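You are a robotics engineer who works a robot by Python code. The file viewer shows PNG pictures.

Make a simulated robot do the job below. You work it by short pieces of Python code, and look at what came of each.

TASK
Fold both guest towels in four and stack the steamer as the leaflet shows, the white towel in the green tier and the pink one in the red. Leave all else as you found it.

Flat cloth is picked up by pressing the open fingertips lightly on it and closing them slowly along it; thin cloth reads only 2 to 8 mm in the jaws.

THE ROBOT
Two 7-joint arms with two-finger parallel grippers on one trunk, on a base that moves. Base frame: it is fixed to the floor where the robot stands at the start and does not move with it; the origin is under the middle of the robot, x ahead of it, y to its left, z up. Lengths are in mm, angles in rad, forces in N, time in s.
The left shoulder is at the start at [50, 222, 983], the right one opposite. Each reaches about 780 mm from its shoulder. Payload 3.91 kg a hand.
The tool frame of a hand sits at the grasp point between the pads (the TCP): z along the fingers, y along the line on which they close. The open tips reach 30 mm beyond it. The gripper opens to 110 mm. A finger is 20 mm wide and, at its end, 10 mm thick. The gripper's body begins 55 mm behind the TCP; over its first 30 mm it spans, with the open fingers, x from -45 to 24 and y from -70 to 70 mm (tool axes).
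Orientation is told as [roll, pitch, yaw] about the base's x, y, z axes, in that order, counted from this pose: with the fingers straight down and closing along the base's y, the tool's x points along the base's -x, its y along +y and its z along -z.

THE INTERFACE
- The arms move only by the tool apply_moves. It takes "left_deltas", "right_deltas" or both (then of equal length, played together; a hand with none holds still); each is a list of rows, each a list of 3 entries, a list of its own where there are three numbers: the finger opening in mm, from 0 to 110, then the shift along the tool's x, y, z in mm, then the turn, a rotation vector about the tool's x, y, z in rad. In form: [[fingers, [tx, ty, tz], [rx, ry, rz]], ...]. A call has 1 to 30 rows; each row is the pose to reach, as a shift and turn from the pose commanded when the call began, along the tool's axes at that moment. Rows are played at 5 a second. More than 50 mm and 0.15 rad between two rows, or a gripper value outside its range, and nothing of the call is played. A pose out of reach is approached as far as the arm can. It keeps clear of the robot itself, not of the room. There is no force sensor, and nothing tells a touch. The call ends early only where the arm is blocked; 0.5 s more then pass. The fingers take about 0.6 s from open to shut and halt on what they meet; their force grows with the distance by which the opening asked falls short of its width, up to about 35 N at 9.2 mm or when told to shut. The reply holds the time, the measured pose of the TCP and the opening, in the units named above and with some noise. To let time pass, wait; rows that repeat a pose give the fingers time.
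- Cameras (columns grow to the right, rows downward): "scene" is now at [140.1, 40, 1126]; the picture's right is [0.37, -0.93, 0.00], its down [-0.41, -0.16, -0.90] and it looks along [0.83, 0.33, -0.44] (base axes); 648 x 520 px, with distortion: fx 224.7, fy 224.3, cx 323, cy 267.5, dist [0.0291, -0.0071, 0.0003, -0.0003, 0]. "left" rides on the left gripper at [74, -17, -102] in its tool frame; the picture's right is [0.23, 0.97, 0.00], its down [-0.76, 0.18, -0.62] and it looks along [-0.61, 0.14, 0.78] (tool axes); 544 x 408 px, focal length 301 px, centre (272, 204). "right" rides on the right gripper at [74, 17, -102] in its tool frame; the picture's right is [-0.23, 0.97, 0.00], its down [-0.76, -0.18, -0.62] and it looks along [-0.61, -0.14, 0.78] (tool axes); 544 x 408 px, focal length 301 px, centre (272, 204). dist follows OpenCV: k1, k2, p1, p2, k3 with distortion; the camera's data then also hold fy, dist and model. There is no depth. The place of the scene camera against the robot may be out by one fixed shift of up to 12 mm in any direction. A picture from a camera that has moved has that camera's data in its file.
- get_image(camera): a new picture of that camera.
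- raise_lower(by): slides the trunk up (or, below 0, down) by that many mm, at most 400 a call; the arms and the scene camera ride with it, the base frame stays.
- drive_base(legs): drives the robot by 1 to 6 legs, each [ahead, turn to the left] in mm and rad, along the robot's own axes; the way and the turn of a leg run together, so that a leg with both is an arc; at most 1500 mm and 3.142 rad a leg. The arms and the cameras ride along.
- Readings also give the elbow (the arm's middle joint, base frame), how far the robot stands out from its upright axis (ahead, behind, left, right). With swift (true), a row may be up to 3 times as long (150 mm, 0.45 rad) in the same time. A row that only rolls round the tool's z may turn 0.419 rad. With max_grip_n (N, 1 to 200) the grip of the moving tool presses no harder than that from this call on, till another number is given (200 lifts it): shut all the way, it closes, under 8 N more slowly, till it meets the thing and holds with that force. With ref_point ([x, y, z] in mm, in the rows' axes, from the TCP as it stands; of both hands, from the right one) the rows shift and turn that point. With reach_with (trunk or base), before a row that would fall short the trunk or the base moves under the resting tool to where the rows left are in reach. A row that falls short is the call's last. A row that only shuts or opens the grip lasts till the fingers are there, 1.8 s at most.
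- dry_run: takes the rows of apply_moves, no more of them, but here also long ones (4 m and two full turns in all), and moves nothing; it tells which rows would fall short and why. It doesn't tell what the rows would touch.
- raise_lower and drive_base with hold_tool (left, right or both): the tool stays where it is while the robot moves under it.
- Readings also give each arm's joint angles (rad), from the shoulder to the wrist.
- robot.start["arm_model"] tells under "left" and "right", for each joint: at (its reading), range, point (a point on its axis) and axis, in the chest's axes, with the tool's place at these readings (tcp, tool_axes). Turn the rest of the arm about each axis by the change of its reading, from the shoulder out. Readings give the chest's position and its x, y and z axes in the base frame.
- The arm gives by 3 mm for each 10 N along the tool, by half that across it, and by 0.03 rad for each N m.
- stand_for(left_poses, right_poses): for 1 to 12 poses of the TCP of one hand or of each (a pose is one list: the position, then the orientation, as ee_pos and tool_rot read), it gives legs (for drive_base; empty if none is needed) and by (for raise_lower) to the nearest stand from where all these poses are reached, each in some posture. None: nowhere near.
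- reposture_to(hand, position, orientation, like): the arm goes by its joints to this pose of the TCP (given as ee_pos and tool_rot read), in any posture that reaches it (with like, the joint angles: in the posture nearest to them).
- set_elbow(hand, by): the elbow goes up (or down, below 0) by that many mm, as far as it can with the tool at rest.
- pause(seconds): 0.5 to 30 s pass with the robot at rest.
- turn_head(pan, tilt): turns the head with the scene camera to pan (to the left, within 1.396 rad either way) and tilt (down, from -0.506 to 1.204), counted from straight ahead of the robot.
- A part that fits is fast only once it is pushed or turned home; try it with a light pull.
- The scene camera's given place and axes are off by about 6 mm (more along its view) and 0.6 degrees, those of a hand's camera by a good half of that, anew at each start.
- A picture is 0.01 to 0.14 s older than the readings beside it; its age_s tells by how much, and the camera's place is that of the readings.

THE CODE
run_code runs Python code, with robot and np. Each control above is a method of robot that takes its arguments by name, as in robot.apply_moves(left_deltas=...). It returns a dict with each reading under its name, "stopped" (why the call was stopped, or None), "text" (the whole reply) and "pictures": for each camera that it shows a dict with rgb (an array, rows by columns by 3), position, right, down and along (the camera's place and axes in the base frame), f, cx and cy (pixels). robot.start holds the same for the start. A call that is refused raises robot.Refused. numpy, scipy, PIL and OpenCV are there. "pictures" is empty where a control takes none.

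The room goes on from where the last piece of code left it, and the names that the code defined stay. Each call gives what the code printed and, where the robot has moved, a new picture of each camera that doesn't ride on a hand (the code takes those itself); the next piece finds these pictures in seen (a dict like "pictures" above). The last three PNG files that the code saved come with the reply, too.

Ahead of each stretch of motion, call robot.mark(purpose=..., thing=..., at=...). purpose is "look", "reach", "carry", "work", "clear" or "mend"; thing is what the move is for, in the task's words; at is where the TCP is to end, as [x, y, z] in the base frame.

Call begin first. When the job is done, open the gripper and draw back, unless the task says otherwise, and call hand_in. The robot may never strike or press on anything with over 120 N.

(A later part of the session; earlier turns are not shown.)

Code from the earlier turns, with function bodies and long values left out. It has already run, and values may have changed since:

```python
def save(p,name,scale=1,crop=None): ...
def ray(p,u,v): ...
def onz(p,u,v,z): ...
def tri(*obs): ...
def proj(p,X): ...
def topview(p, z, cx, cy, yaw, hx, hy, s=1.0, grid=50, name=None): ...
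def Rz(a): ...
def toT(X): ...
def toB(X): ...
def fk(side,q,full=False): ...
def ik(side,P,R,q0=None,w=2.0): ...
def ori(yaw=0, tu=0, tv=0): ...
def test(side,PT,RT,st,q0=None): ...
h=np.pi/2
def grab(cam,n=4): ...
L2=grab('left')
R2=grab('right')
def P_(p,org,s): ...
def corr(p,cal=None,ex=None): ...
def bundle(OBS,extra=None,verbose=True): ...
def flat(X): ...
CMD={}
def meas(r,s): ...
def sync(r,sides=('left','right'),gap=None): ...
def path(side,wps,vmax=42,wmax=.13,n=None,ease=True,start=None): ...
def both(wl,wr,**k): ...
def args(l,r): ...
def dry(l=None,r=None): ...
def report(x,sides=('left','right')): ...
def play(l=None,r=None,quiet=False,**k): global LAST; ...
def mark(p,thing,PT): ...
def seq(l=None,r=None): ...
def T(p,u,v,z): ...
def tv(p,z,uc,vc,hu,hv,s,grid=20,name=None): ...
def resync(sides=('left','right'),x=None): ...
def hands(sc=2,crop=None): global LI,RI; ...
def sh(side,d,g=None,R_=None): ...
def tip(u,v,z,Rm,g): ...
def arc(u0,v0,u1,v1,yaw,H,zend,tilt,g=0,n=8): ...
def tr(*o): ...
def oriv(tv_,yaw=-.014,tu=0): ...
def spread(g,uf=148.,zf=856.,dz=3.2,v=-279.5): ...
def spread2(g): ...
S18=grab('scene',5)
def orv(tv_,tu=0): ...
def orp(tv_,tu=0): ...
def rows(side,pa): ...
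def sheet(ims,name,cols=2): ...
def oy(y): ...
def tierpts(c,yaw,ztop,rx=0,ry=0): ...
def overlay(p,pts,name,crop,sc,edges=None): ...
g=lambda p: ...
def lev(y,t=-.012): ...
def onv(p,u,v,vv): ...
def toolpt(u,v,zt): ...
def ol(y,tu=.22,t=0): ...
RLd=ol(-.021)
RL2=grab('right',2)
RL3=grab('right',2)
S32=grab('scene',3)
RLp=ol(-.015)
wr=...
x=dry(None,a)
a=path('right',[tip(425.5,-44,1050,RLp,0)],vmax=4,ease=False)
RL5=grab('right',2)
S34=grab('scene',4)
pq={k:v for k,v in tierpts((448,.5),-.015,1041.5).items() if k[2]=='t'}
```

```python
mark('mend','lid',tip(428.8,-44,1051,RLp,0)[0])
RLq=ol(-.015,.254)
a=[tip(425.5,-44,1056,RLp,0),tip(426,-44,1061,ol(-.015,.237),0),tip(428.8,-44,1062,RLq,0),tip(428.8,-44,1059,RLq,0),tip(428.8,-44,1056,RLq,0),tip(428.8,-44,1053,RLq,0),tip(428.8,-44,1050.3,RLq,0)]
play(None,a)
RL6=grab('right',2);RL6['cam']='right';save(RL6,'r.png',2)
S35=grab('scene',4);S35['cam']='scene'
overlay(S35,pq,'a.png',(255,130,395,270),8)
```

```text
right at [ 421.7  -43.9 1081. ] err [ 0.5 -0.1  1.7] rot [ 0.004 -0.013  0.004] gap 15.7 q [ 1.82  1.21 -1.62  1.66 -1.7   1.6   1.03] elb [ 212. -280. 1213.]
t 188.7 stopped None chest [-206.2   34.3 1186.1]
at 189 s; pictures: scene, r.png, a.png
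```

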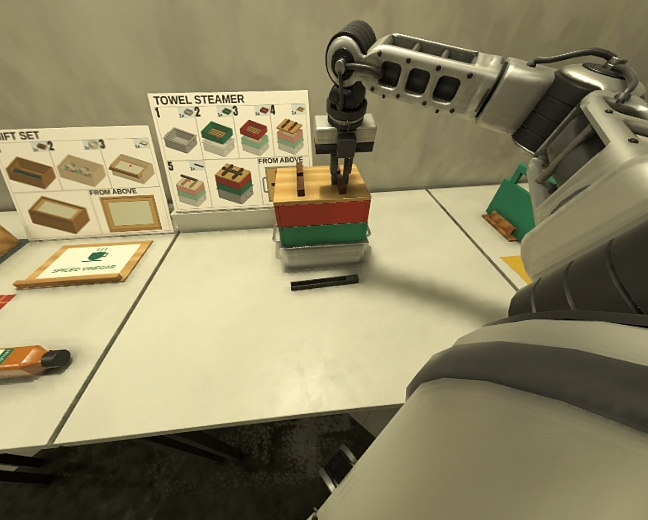

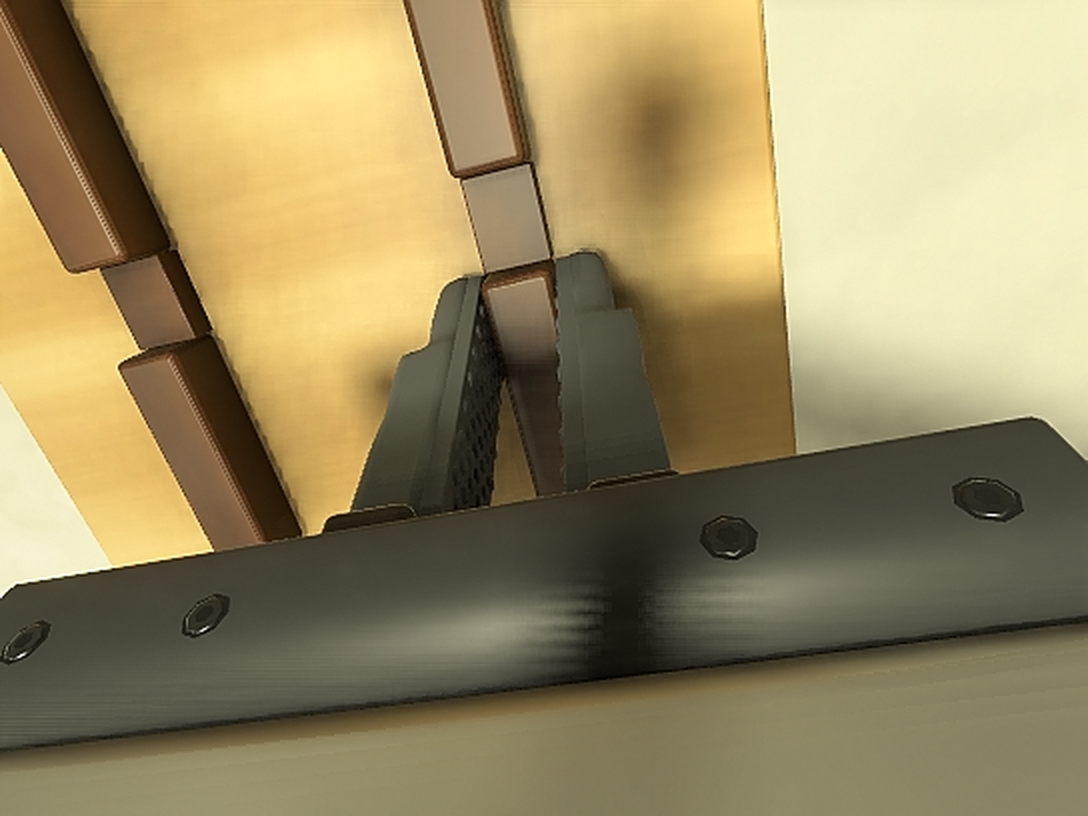

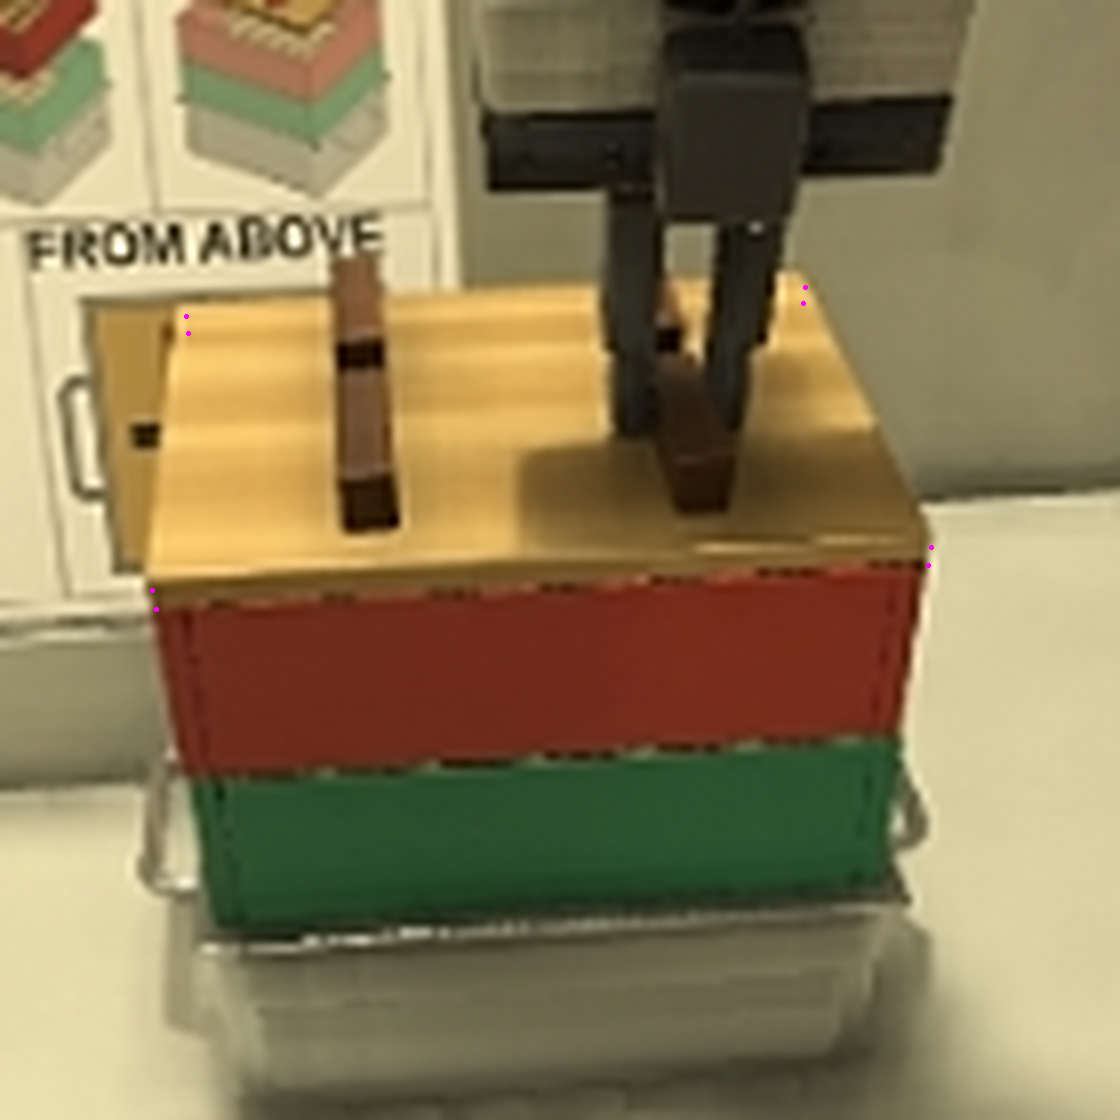

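```python
mark('clear','lid',(400,-40,1130))
a=[sh('right',(0,0,1),22),sh('right',(0,0,2),34)]
a+=path('right',[(CMD['right'][0]+[-4,0,40],RLq,36)],start=a[-1],vmax=20)
play(None,a)
RL7=grab('right',3);RL7['cam']='right';save(RL7,'r.png',2)
S36=grab('scene',4);S36['cam']='scene'
overlay(S36,pq,'a.png',(255,130,395,270),8)
```

```text
right at [ 417.3  -44.5 1121.3] err [-0.  -0.6  2. ] rot [ 0.002 -0.001  0.003] gap 35.5 q [ 1.88  1.18 -1.57  1.62 -1.66  1.71  1.02] elb [ 217. -274. 1224.]
t 190.5 stopped None chest [-206.1   34.1 1186. ]
at 191 s; pictures: scene, r.png, a.png
```

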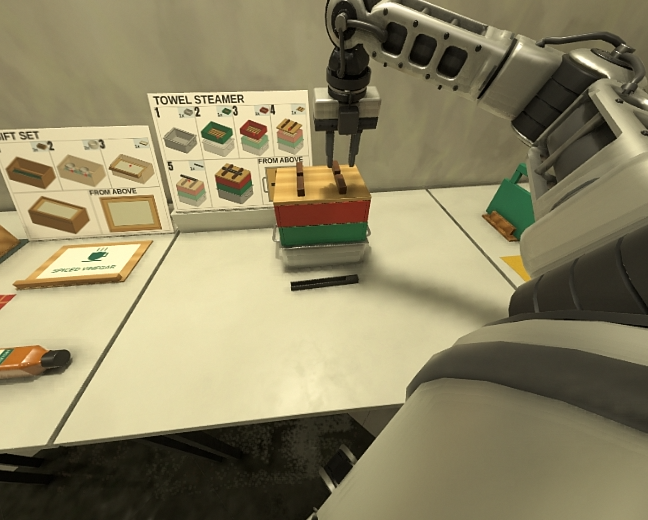

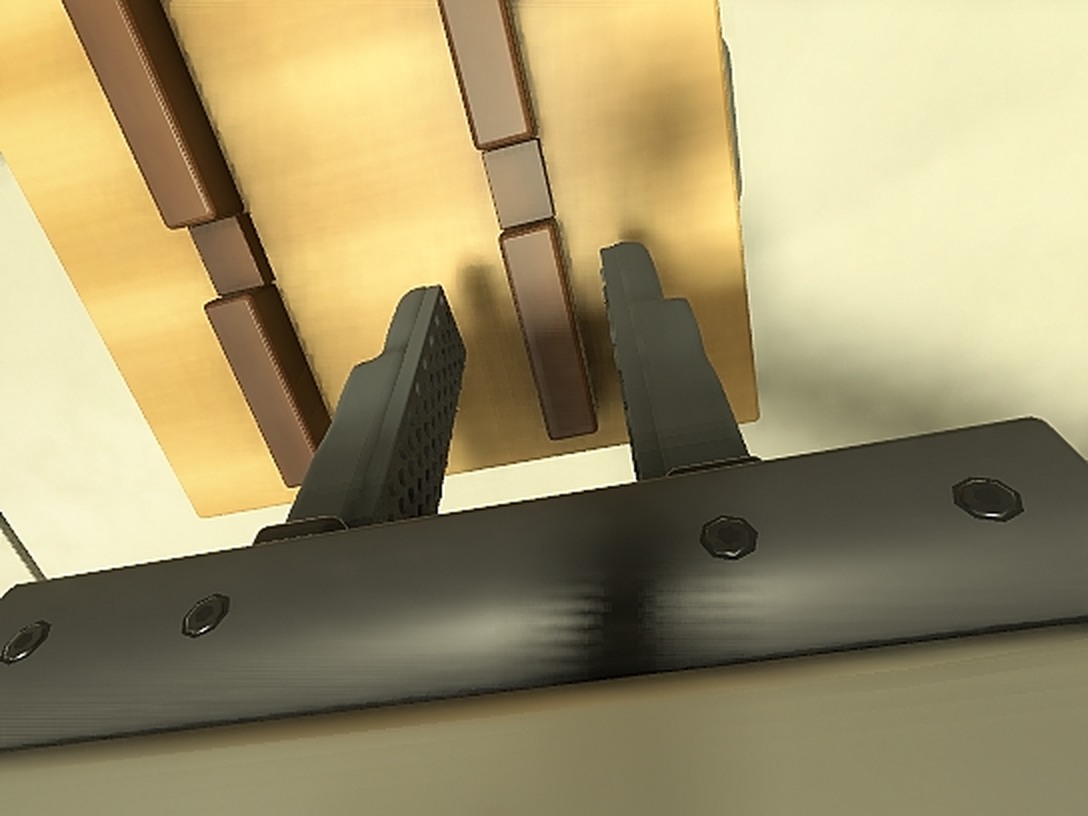

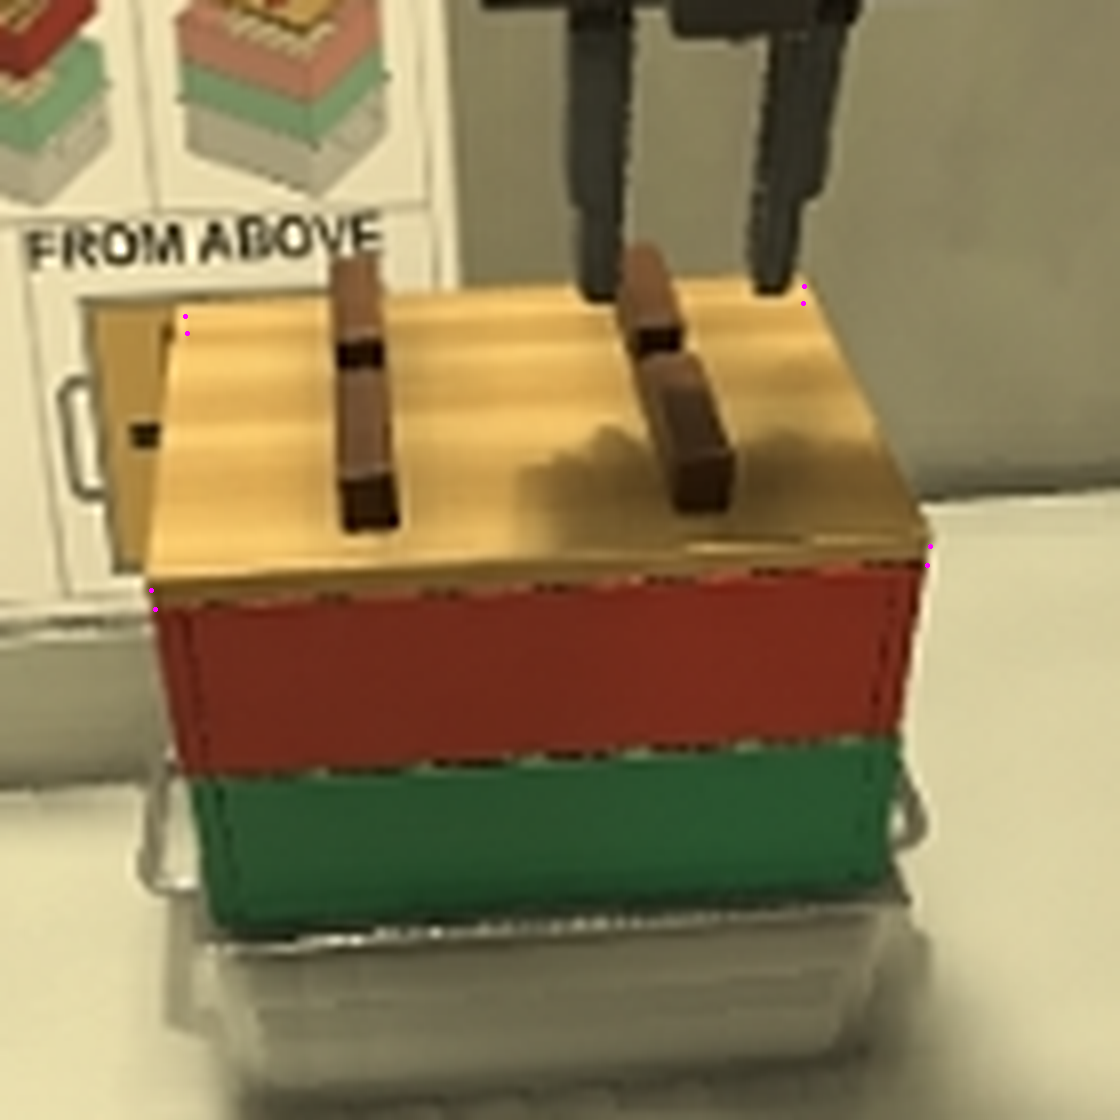

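```python
tv(RL7,1068,445,0,90,115,4,grid=10,name='a.png')
def ot(yaw,tu=0,y0=0): return Rz(y0)@ori(yaw,tu)
RT=ot(-h,.1,.042)
wr=[((345,-25,1125),ot(-np.pi+.55,.18),34),((290,0,1075),ot(-h-.3,.12),32),((283,6,1000),RT,31),tip(289,6.5,905,RT,30)]
a=path('right',wr,vmax=32,wmax=.14)
x=dry(None,a+[tip(292,6.5,857,RT,30)])
if x['text'].startswith('every'):
    mark('reach','tongs',tip(292,6.5,857,RT,30)[0])
    play(None,a)
    RT1=grab('right',3);RT1['cam']='right';save(RT1,'r.png',2)
    tv(RT1,868,292,0,50,100,5,grid=10,name='b.png')
```

```text
every row is in reach
right at [287.    6.1 935.6] err [ 1.  -0.3  0.7] rot [-0.002  0.003  0.003] gap 30.6 q [ 1.56  1.19 -1.76  2.05 -1.77  1.38 -0.14] elb [ 221. -273. 1178.]
t 194.0 stopped None chest [-205.7   34.1 1183.3]
at 194 s; pictures: scene, a.png, r.png, b.png
```

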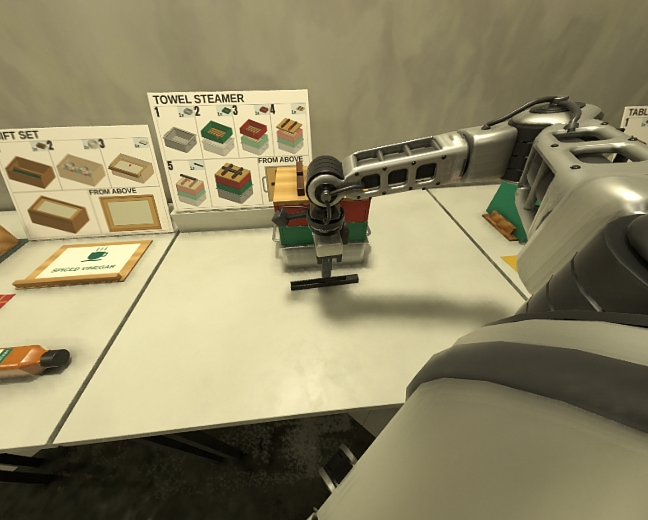

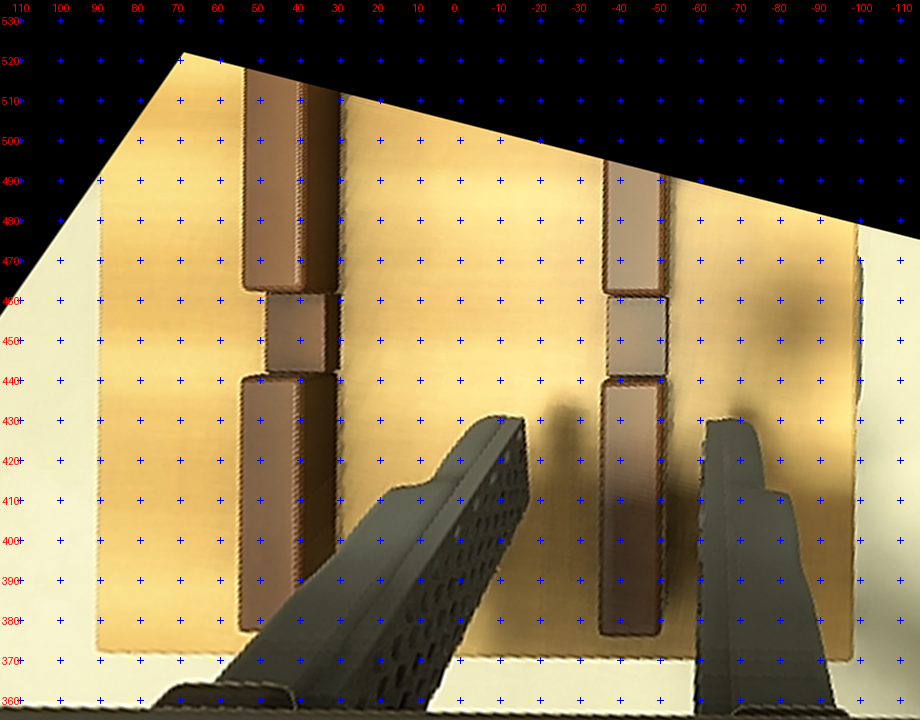

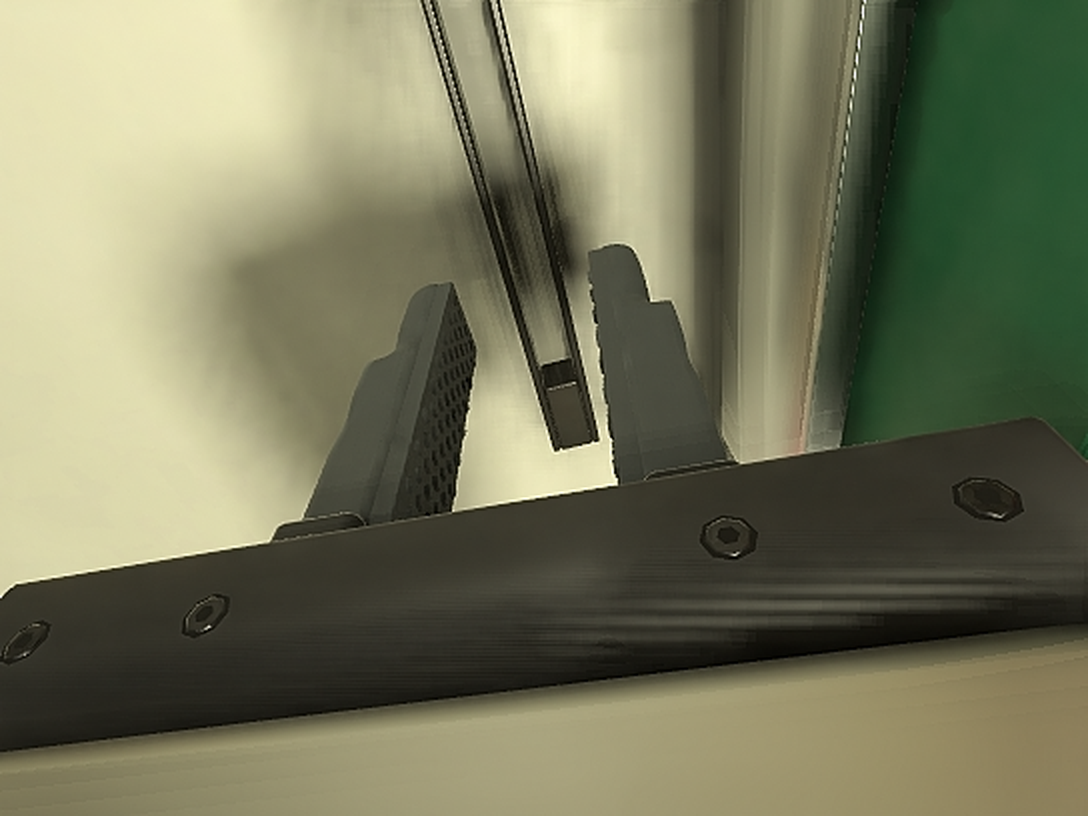

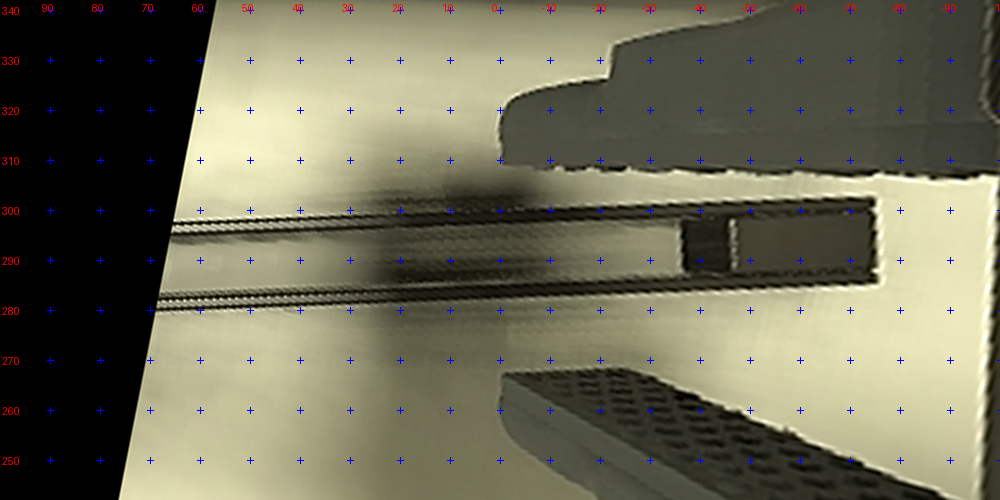

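```python
RT=ot(-h,.1,.037)
a=path('right',[tip(291.2,7.5,857.3,RT,28)],vmax=16)
play(None,a,quiet=True)
mark('carry','tongs',(451,1,1090))
play(None,[sh('right',(0,0,0),21),sh('right',(0,0,0),0),sh('right',(0,0,0),0)],max_grip_n=20)
RT2=grab('right',2);RT2['cam']='right';save(RT2,'l.png',2)
play(None,path('right',[tip(289,7.5,882,RT,0)],vmax=9))
RT3=grab('right',2);RT3['cam']='right';save(RT3,'r.png',2)
S37=grab('scene',3);S37['cam']='scene';save(S37,'a.png',8,(265,200,385,300))
```

```text
right at [289.4   7.4 889. ] err [ 1.2 -0.   1.8] rot [ 0.006  0.    -0.003] gap 17.0 q [ 1.45  1.16 -1.8   2.   -1.86  1.26 -0.12] elb [ 221. -267. 1165.]
t 196.4 stopped None chest [-205.6   34.  1183.3]
right at [286.4   7.3 912.3] err [ 0.4 -0.1  0.4] rot [ 0.006  0.    -0.003] gap 17.0 q [ 1.49  1.18 -1.77  2.03 -1.82  1.32 -0.12] elb [ 221. -271. 1168.]
t 197.7 stopped None chest [-205.6   34.  1183.3]
at 198 s; pictures: scene, l.png, r.png, a.png
```

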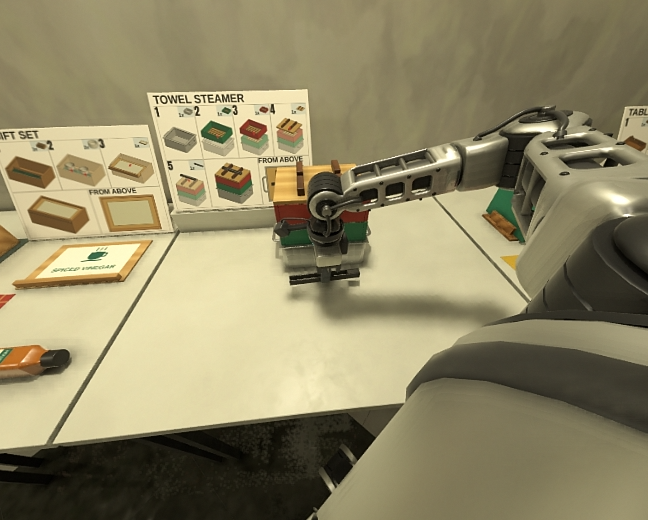

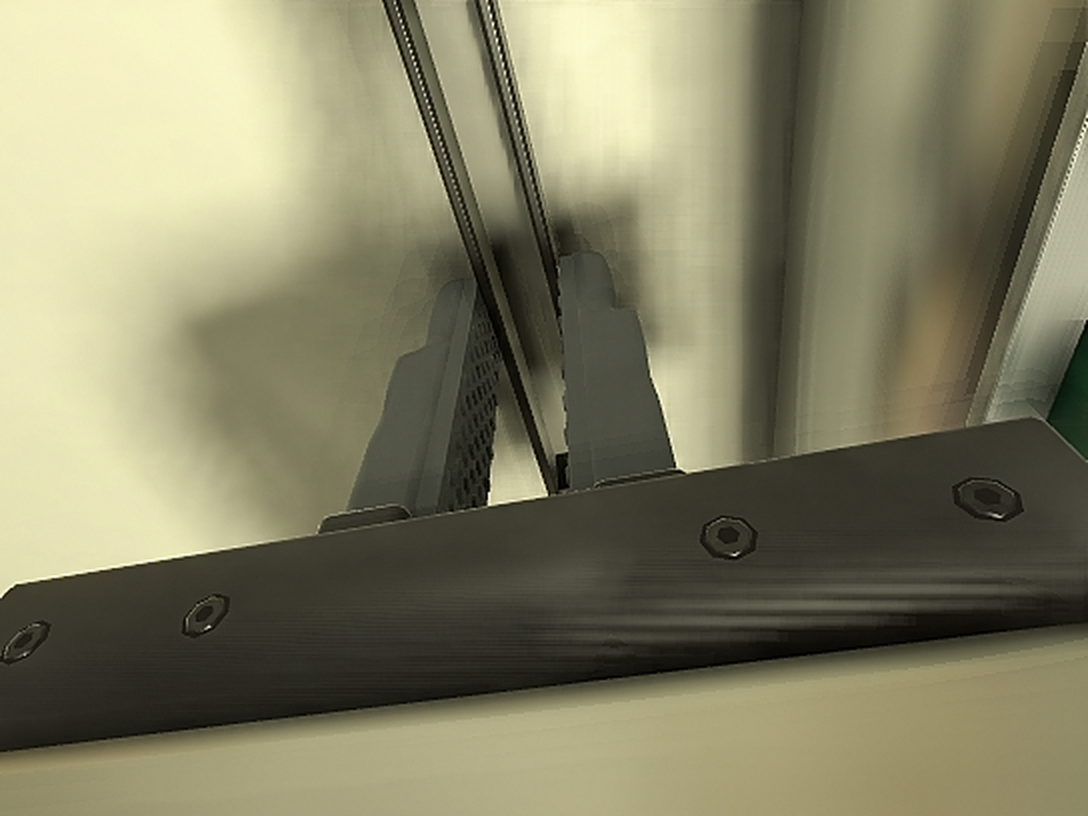

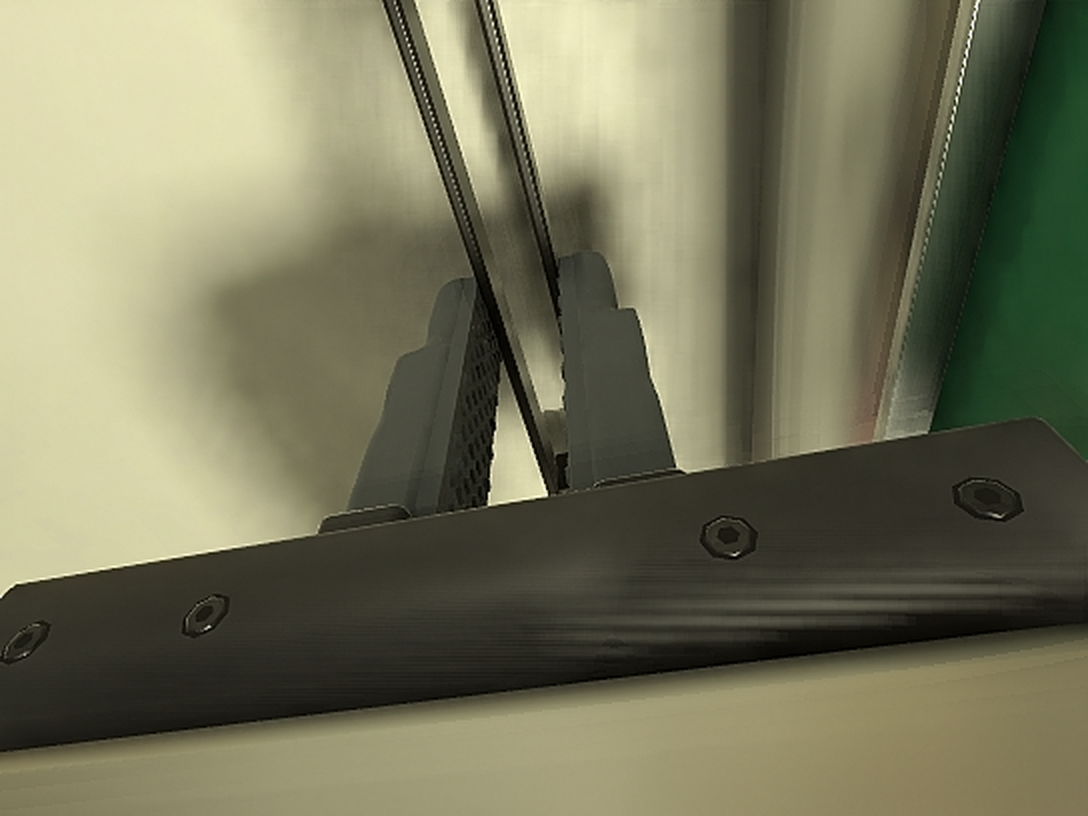

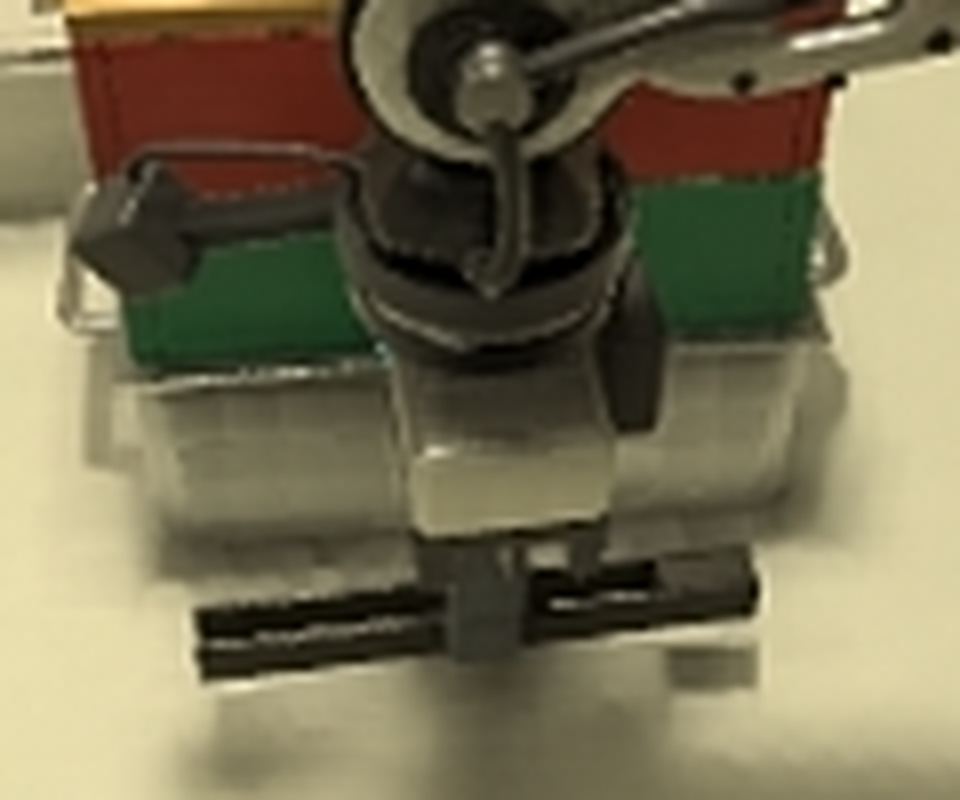

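```python
RTp=ot(-3*h,0,-.011)
wr=[tip(281,7,980,ot(-h-.1,.1),0),tip(283,5,1070,ot(-h-.65,.1),0),tip(330,4,1098,ot(-h-1.5,.08),0),tip(410,2,1098,ot(-h-2.5,.03),0),tip(451.4,1.5,1084,RTp,0)]
a=path('right',wr,vmax=32,wmax=.14)
print(len(a))
x=dry(None,a[::2]+[a[-1],tip(451.4,1.5,1062,RTp,0)])
if x['text'].startswith('every'):
    play(None,a)
    RT4=grab('right',3);RT4['cam']='right';save(RT4,'r.png',2)
    S38=grab('scene',4);S38['cam']='scene';save(S38,'a.png',8,(255,130,395,270))
    tv(RT4,1068,451,0,50,100,5,grid=10,name='b.png')
```

```text
26
every row is in reach
right at [ 450.6   -0.1 1114.2] err [-0.8 -1.6  0.2] rot [ 0.005 -0.003 -0.001] gap 17.0 q [ 1.85  0.88 -1.64  1.11 -1.48  1.78  2.4 ] elb [ 246. -191. 1244.]
t 203.3 stopped None chest [-205.7   34.1 1186.8]
at 203 s; pictures: scene, r.png, a.png, b.png
```

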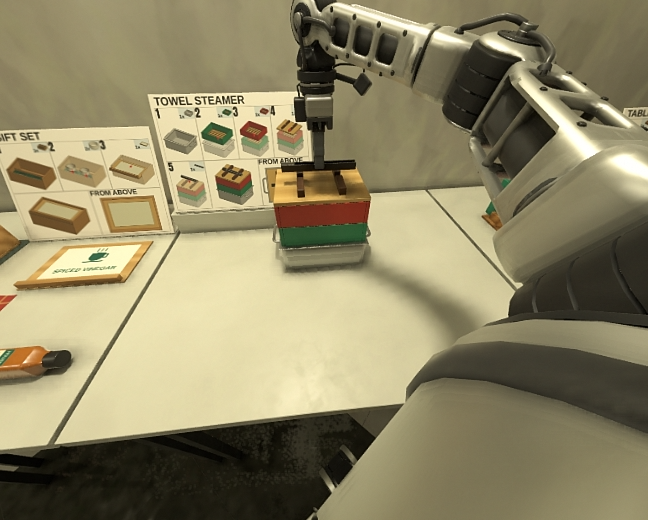

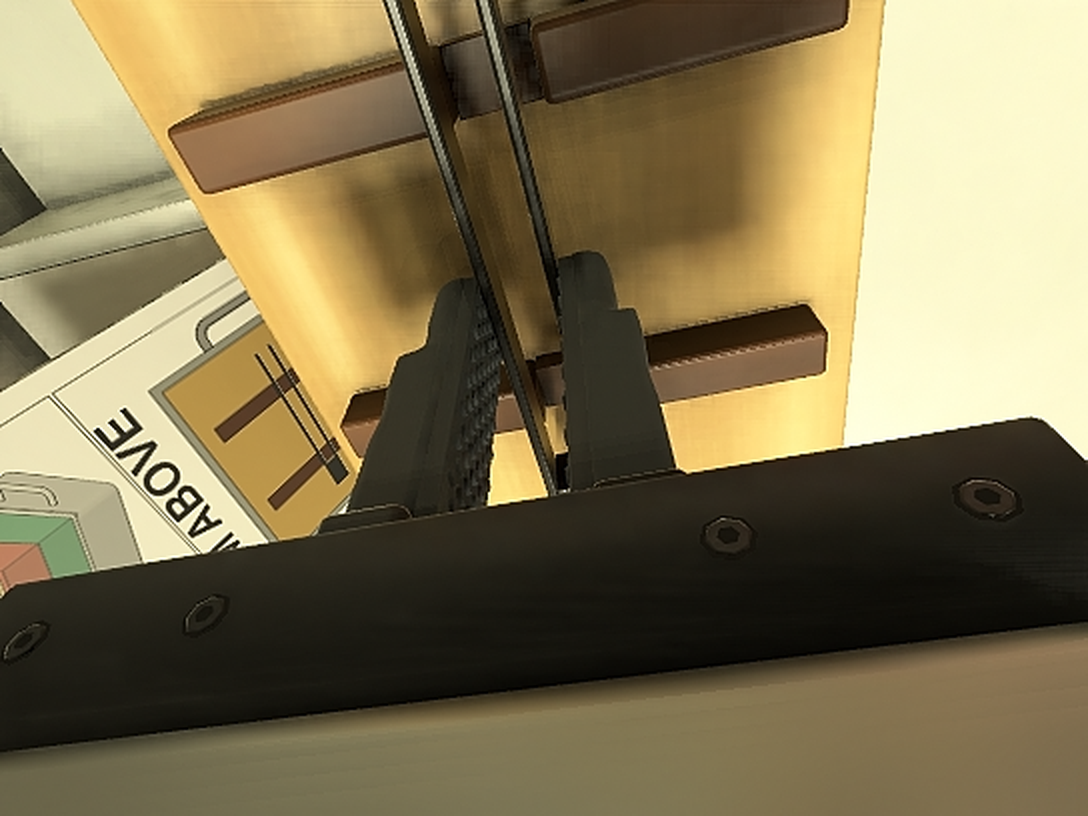

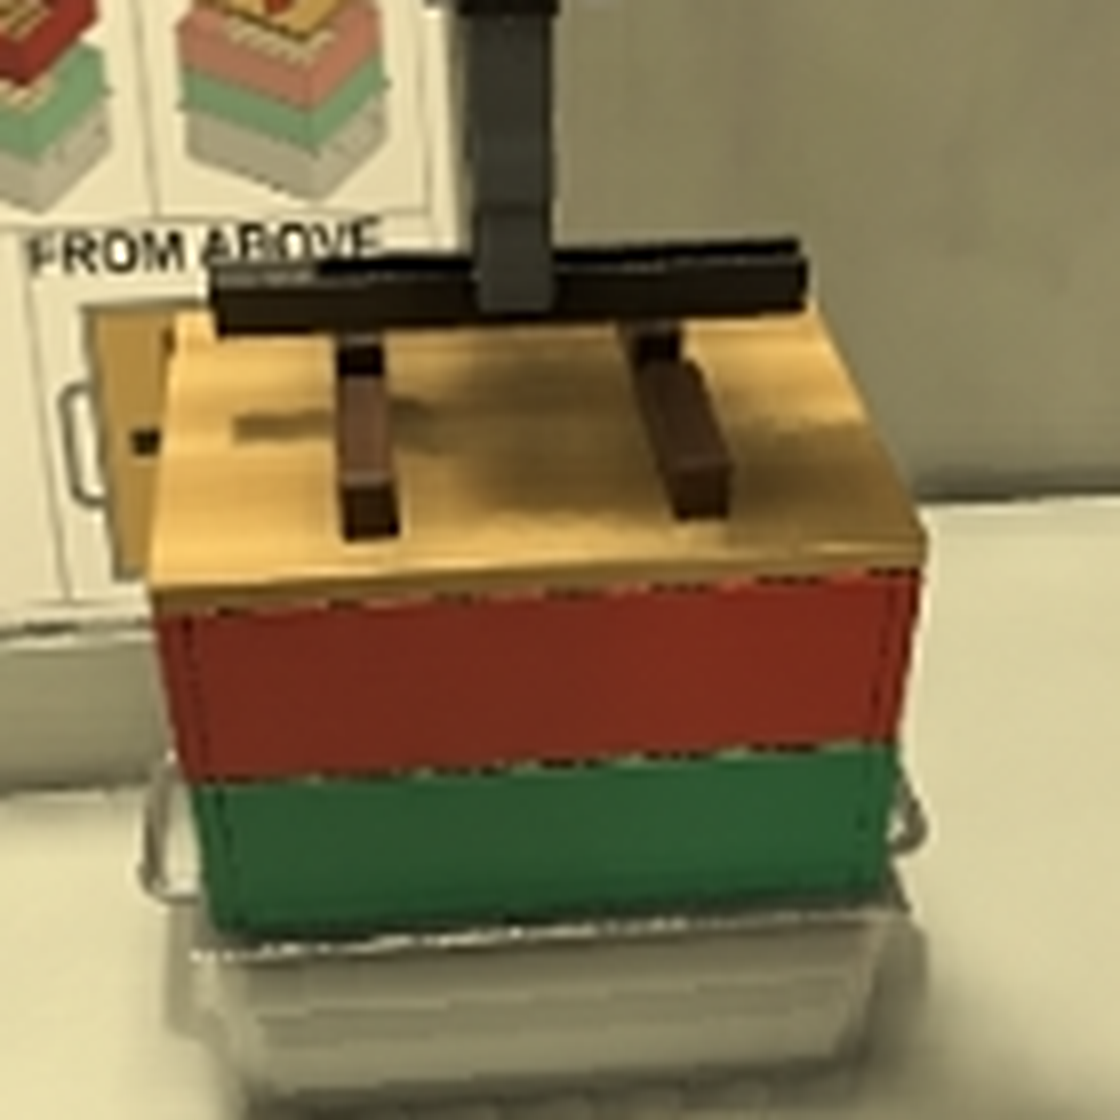

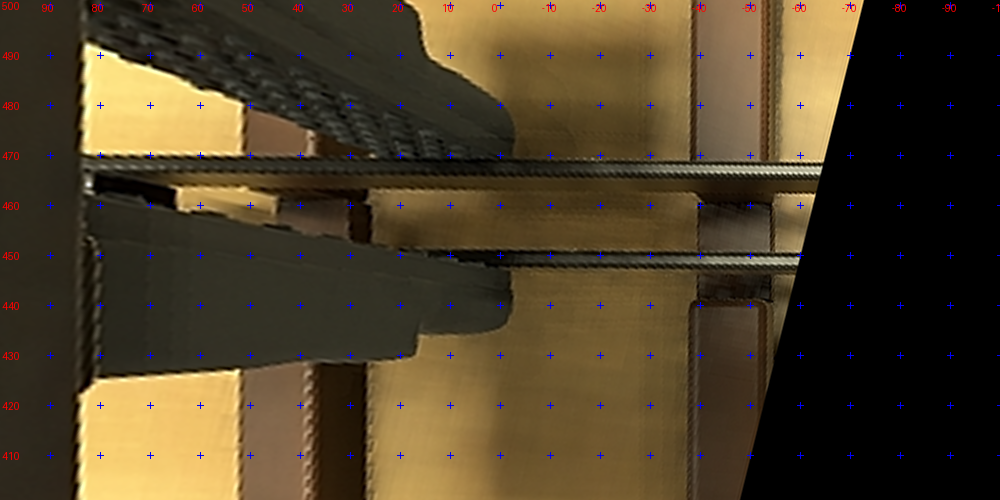

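```python
print(CMD['right'])
import inspect
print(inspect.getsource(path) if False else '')
p=grab('right',3); p['cam']='right'
save(p,'r_now.png',2)
s=grab('scene',3); s['cam']='scene'
save(s,'s_now.png',8,(255,130,395,270))
```

```text
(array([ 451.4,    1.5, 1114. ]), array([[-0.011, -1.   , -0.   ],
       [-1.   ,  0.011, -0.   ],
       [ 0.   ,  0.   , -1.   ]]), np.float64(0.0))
at 203 s; pictures: r_now.png, s_now.png
```

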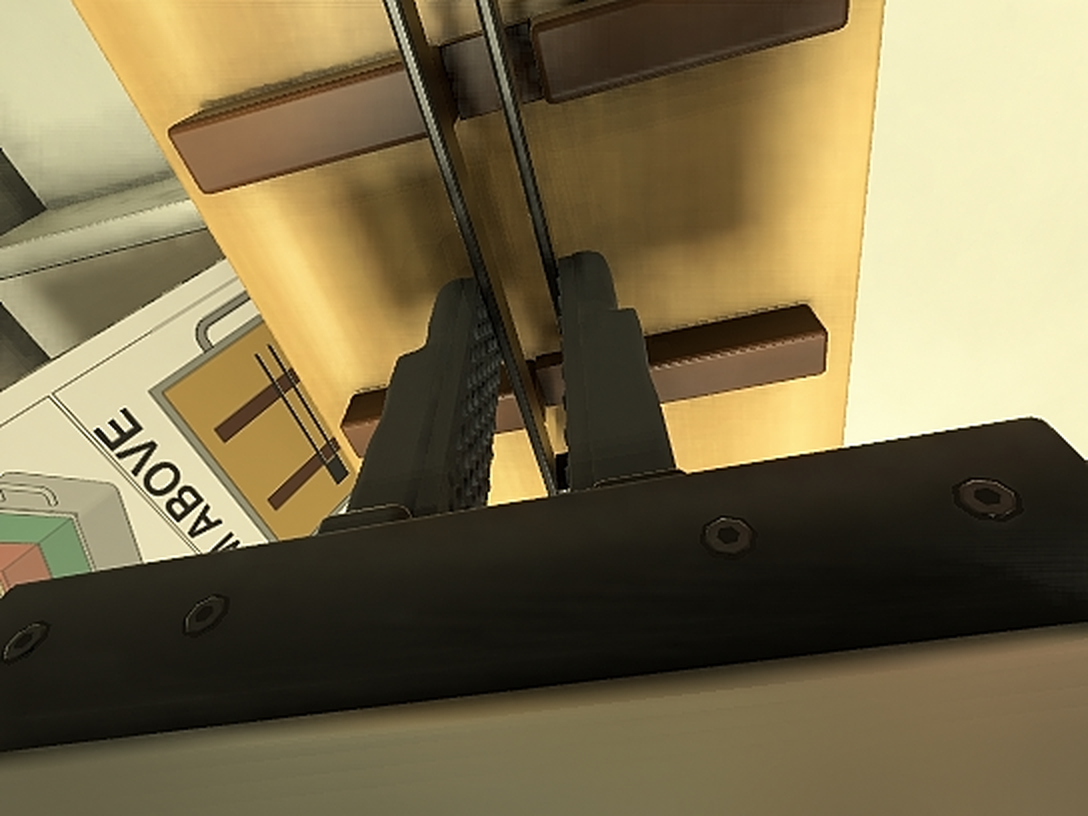

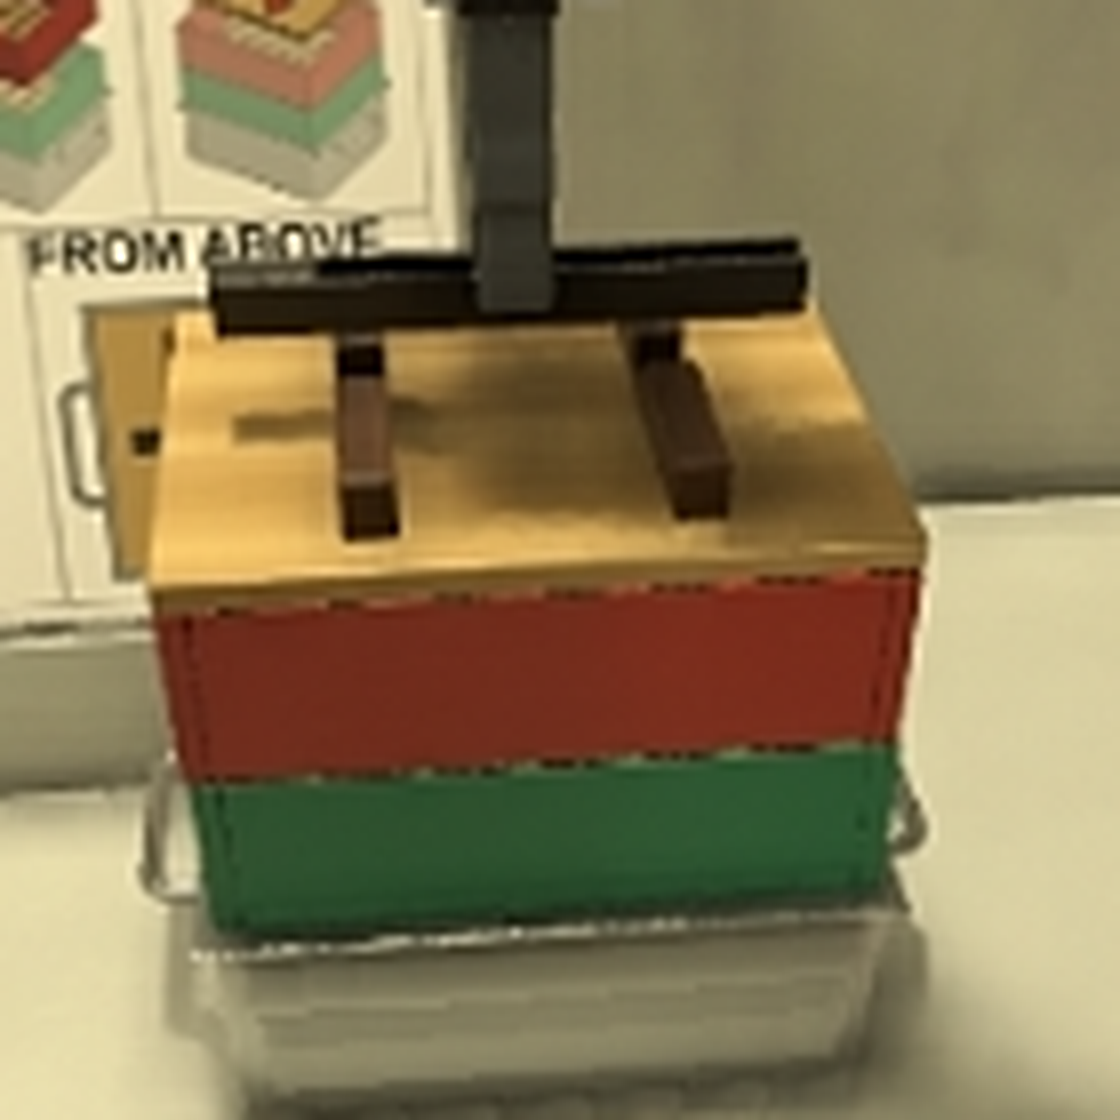

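```python
mark('carry','tongs',np.array([452,1.5,1092.]))
a=path('right',[tip(452,1.5,1062,RTp,0)],vmax=4,ease=False)
print(len(a), dry(None,a)['text'][:100])
r=play(None,a)
p=grab('right',3); p['cam']='right'
save(p,'r_now.png',2)
s=grab('scene',3); s['cam']='scene'
save(s,'s_now.png',8,(255,130,395,270))
```

```text
every row is in reach
6 every row is in reach
right at [ 451.2    1.9 1103.4] err [-0.8  0.4 11.4] rot [ 0.006 -0.016  0.002] gap 17.3 q [ 1.82  0.9  -1.64  1.14 -1.49  1.74  2.42] elb [ 243. -194. 1236.]
t 204.7 stopped None chest [-205.8   33.7 1187.3]
at 205 s; pictures: scene, r_now.png, s_now.png
```

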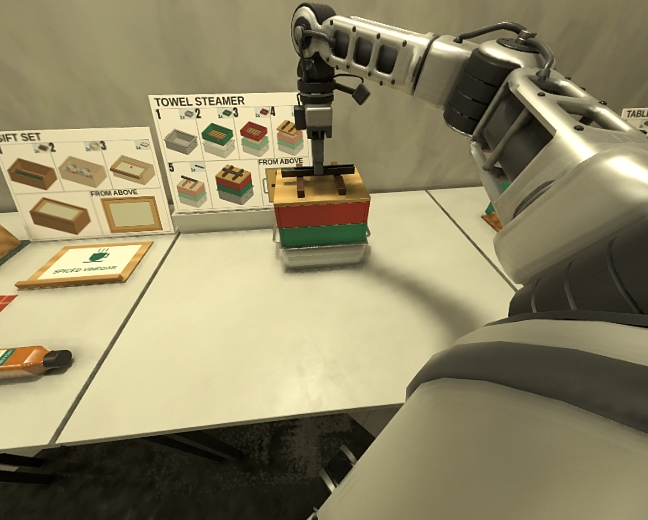

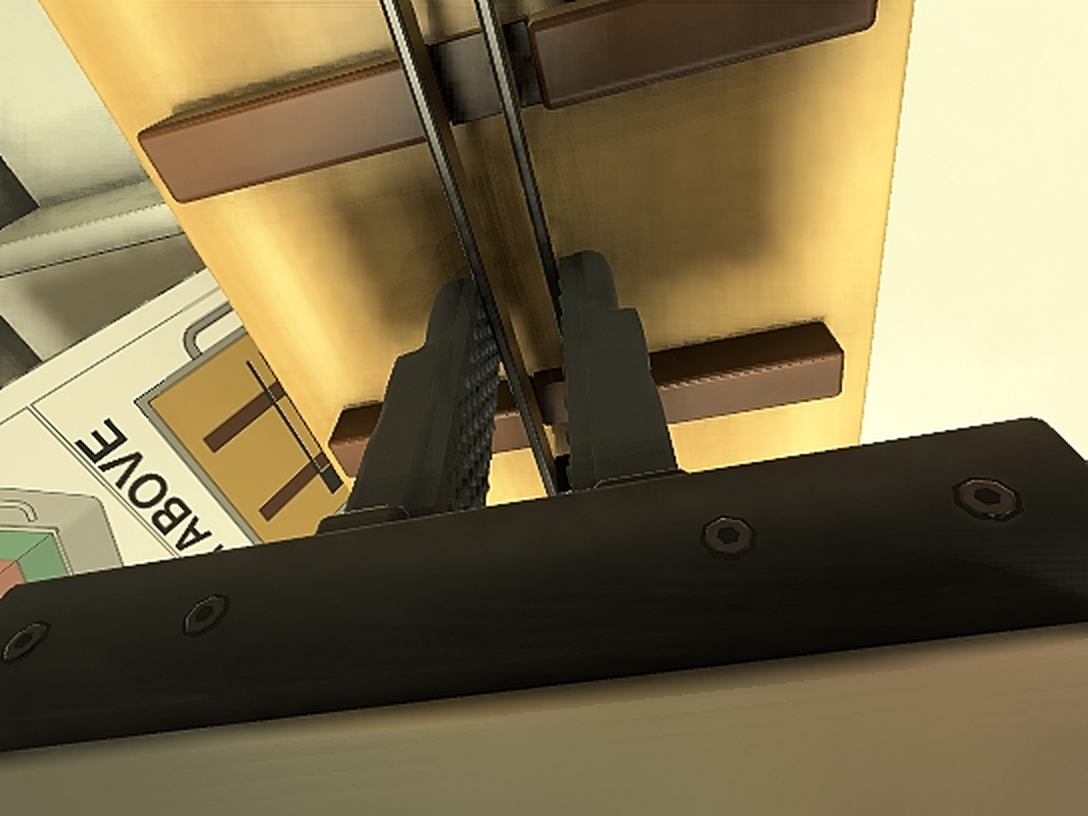

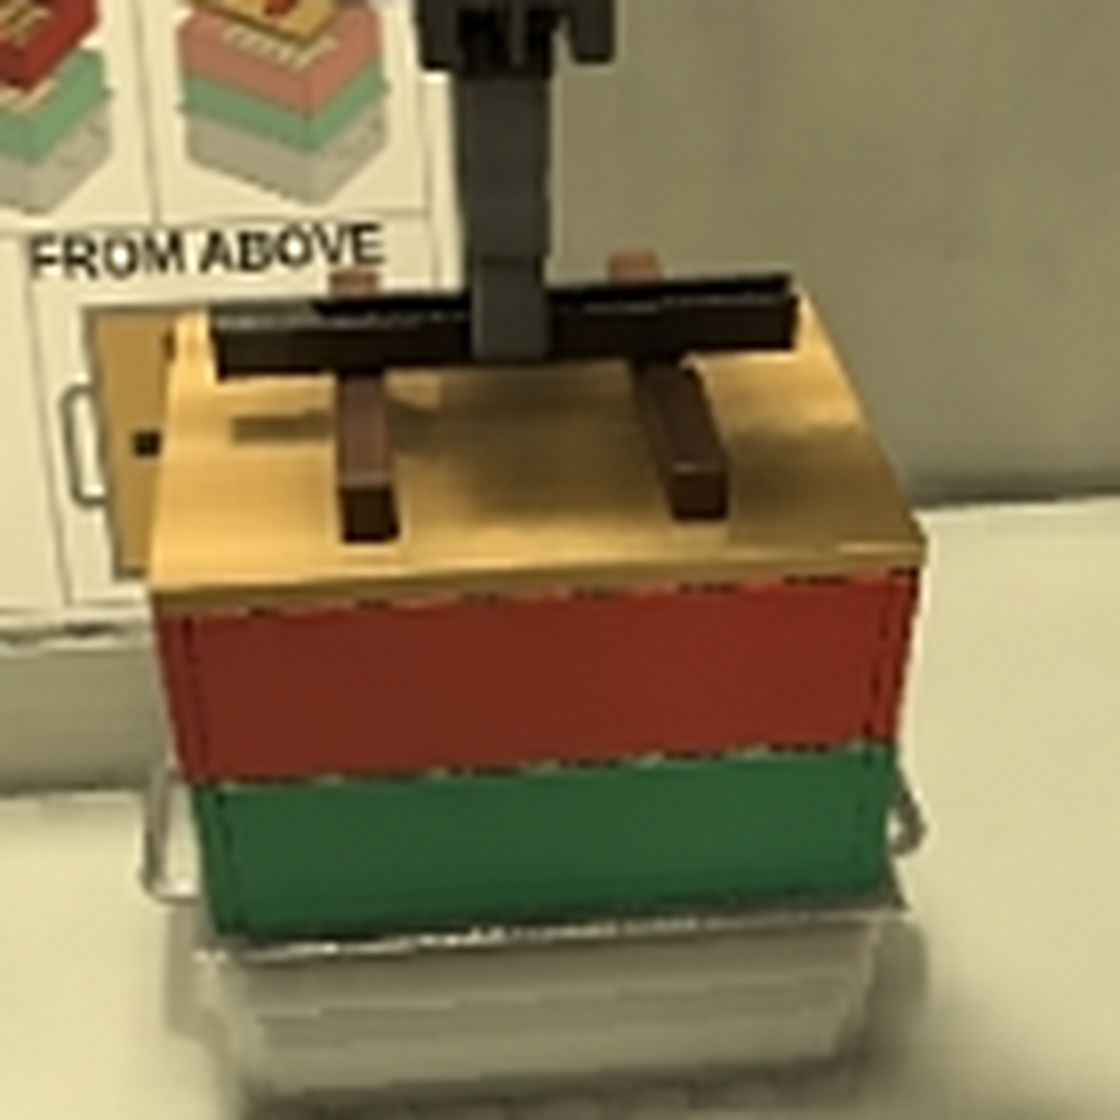

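```python
p=grab('right',6); p['cam']='right'
save(p,'r_a.png',10,(180,0,300,90))
save(p,'r_b.png',10,(230,160,340,250))
tv(p,1069,451,0,40,70,9,10,'r_tv.png')
print(toT(np.array(p['position'])) if True else '')
```

```text
[ 431.778  -72.068 1202.7  ]
at 205 s; pictures: r_a.png, r_b.png, r_tv.png
```

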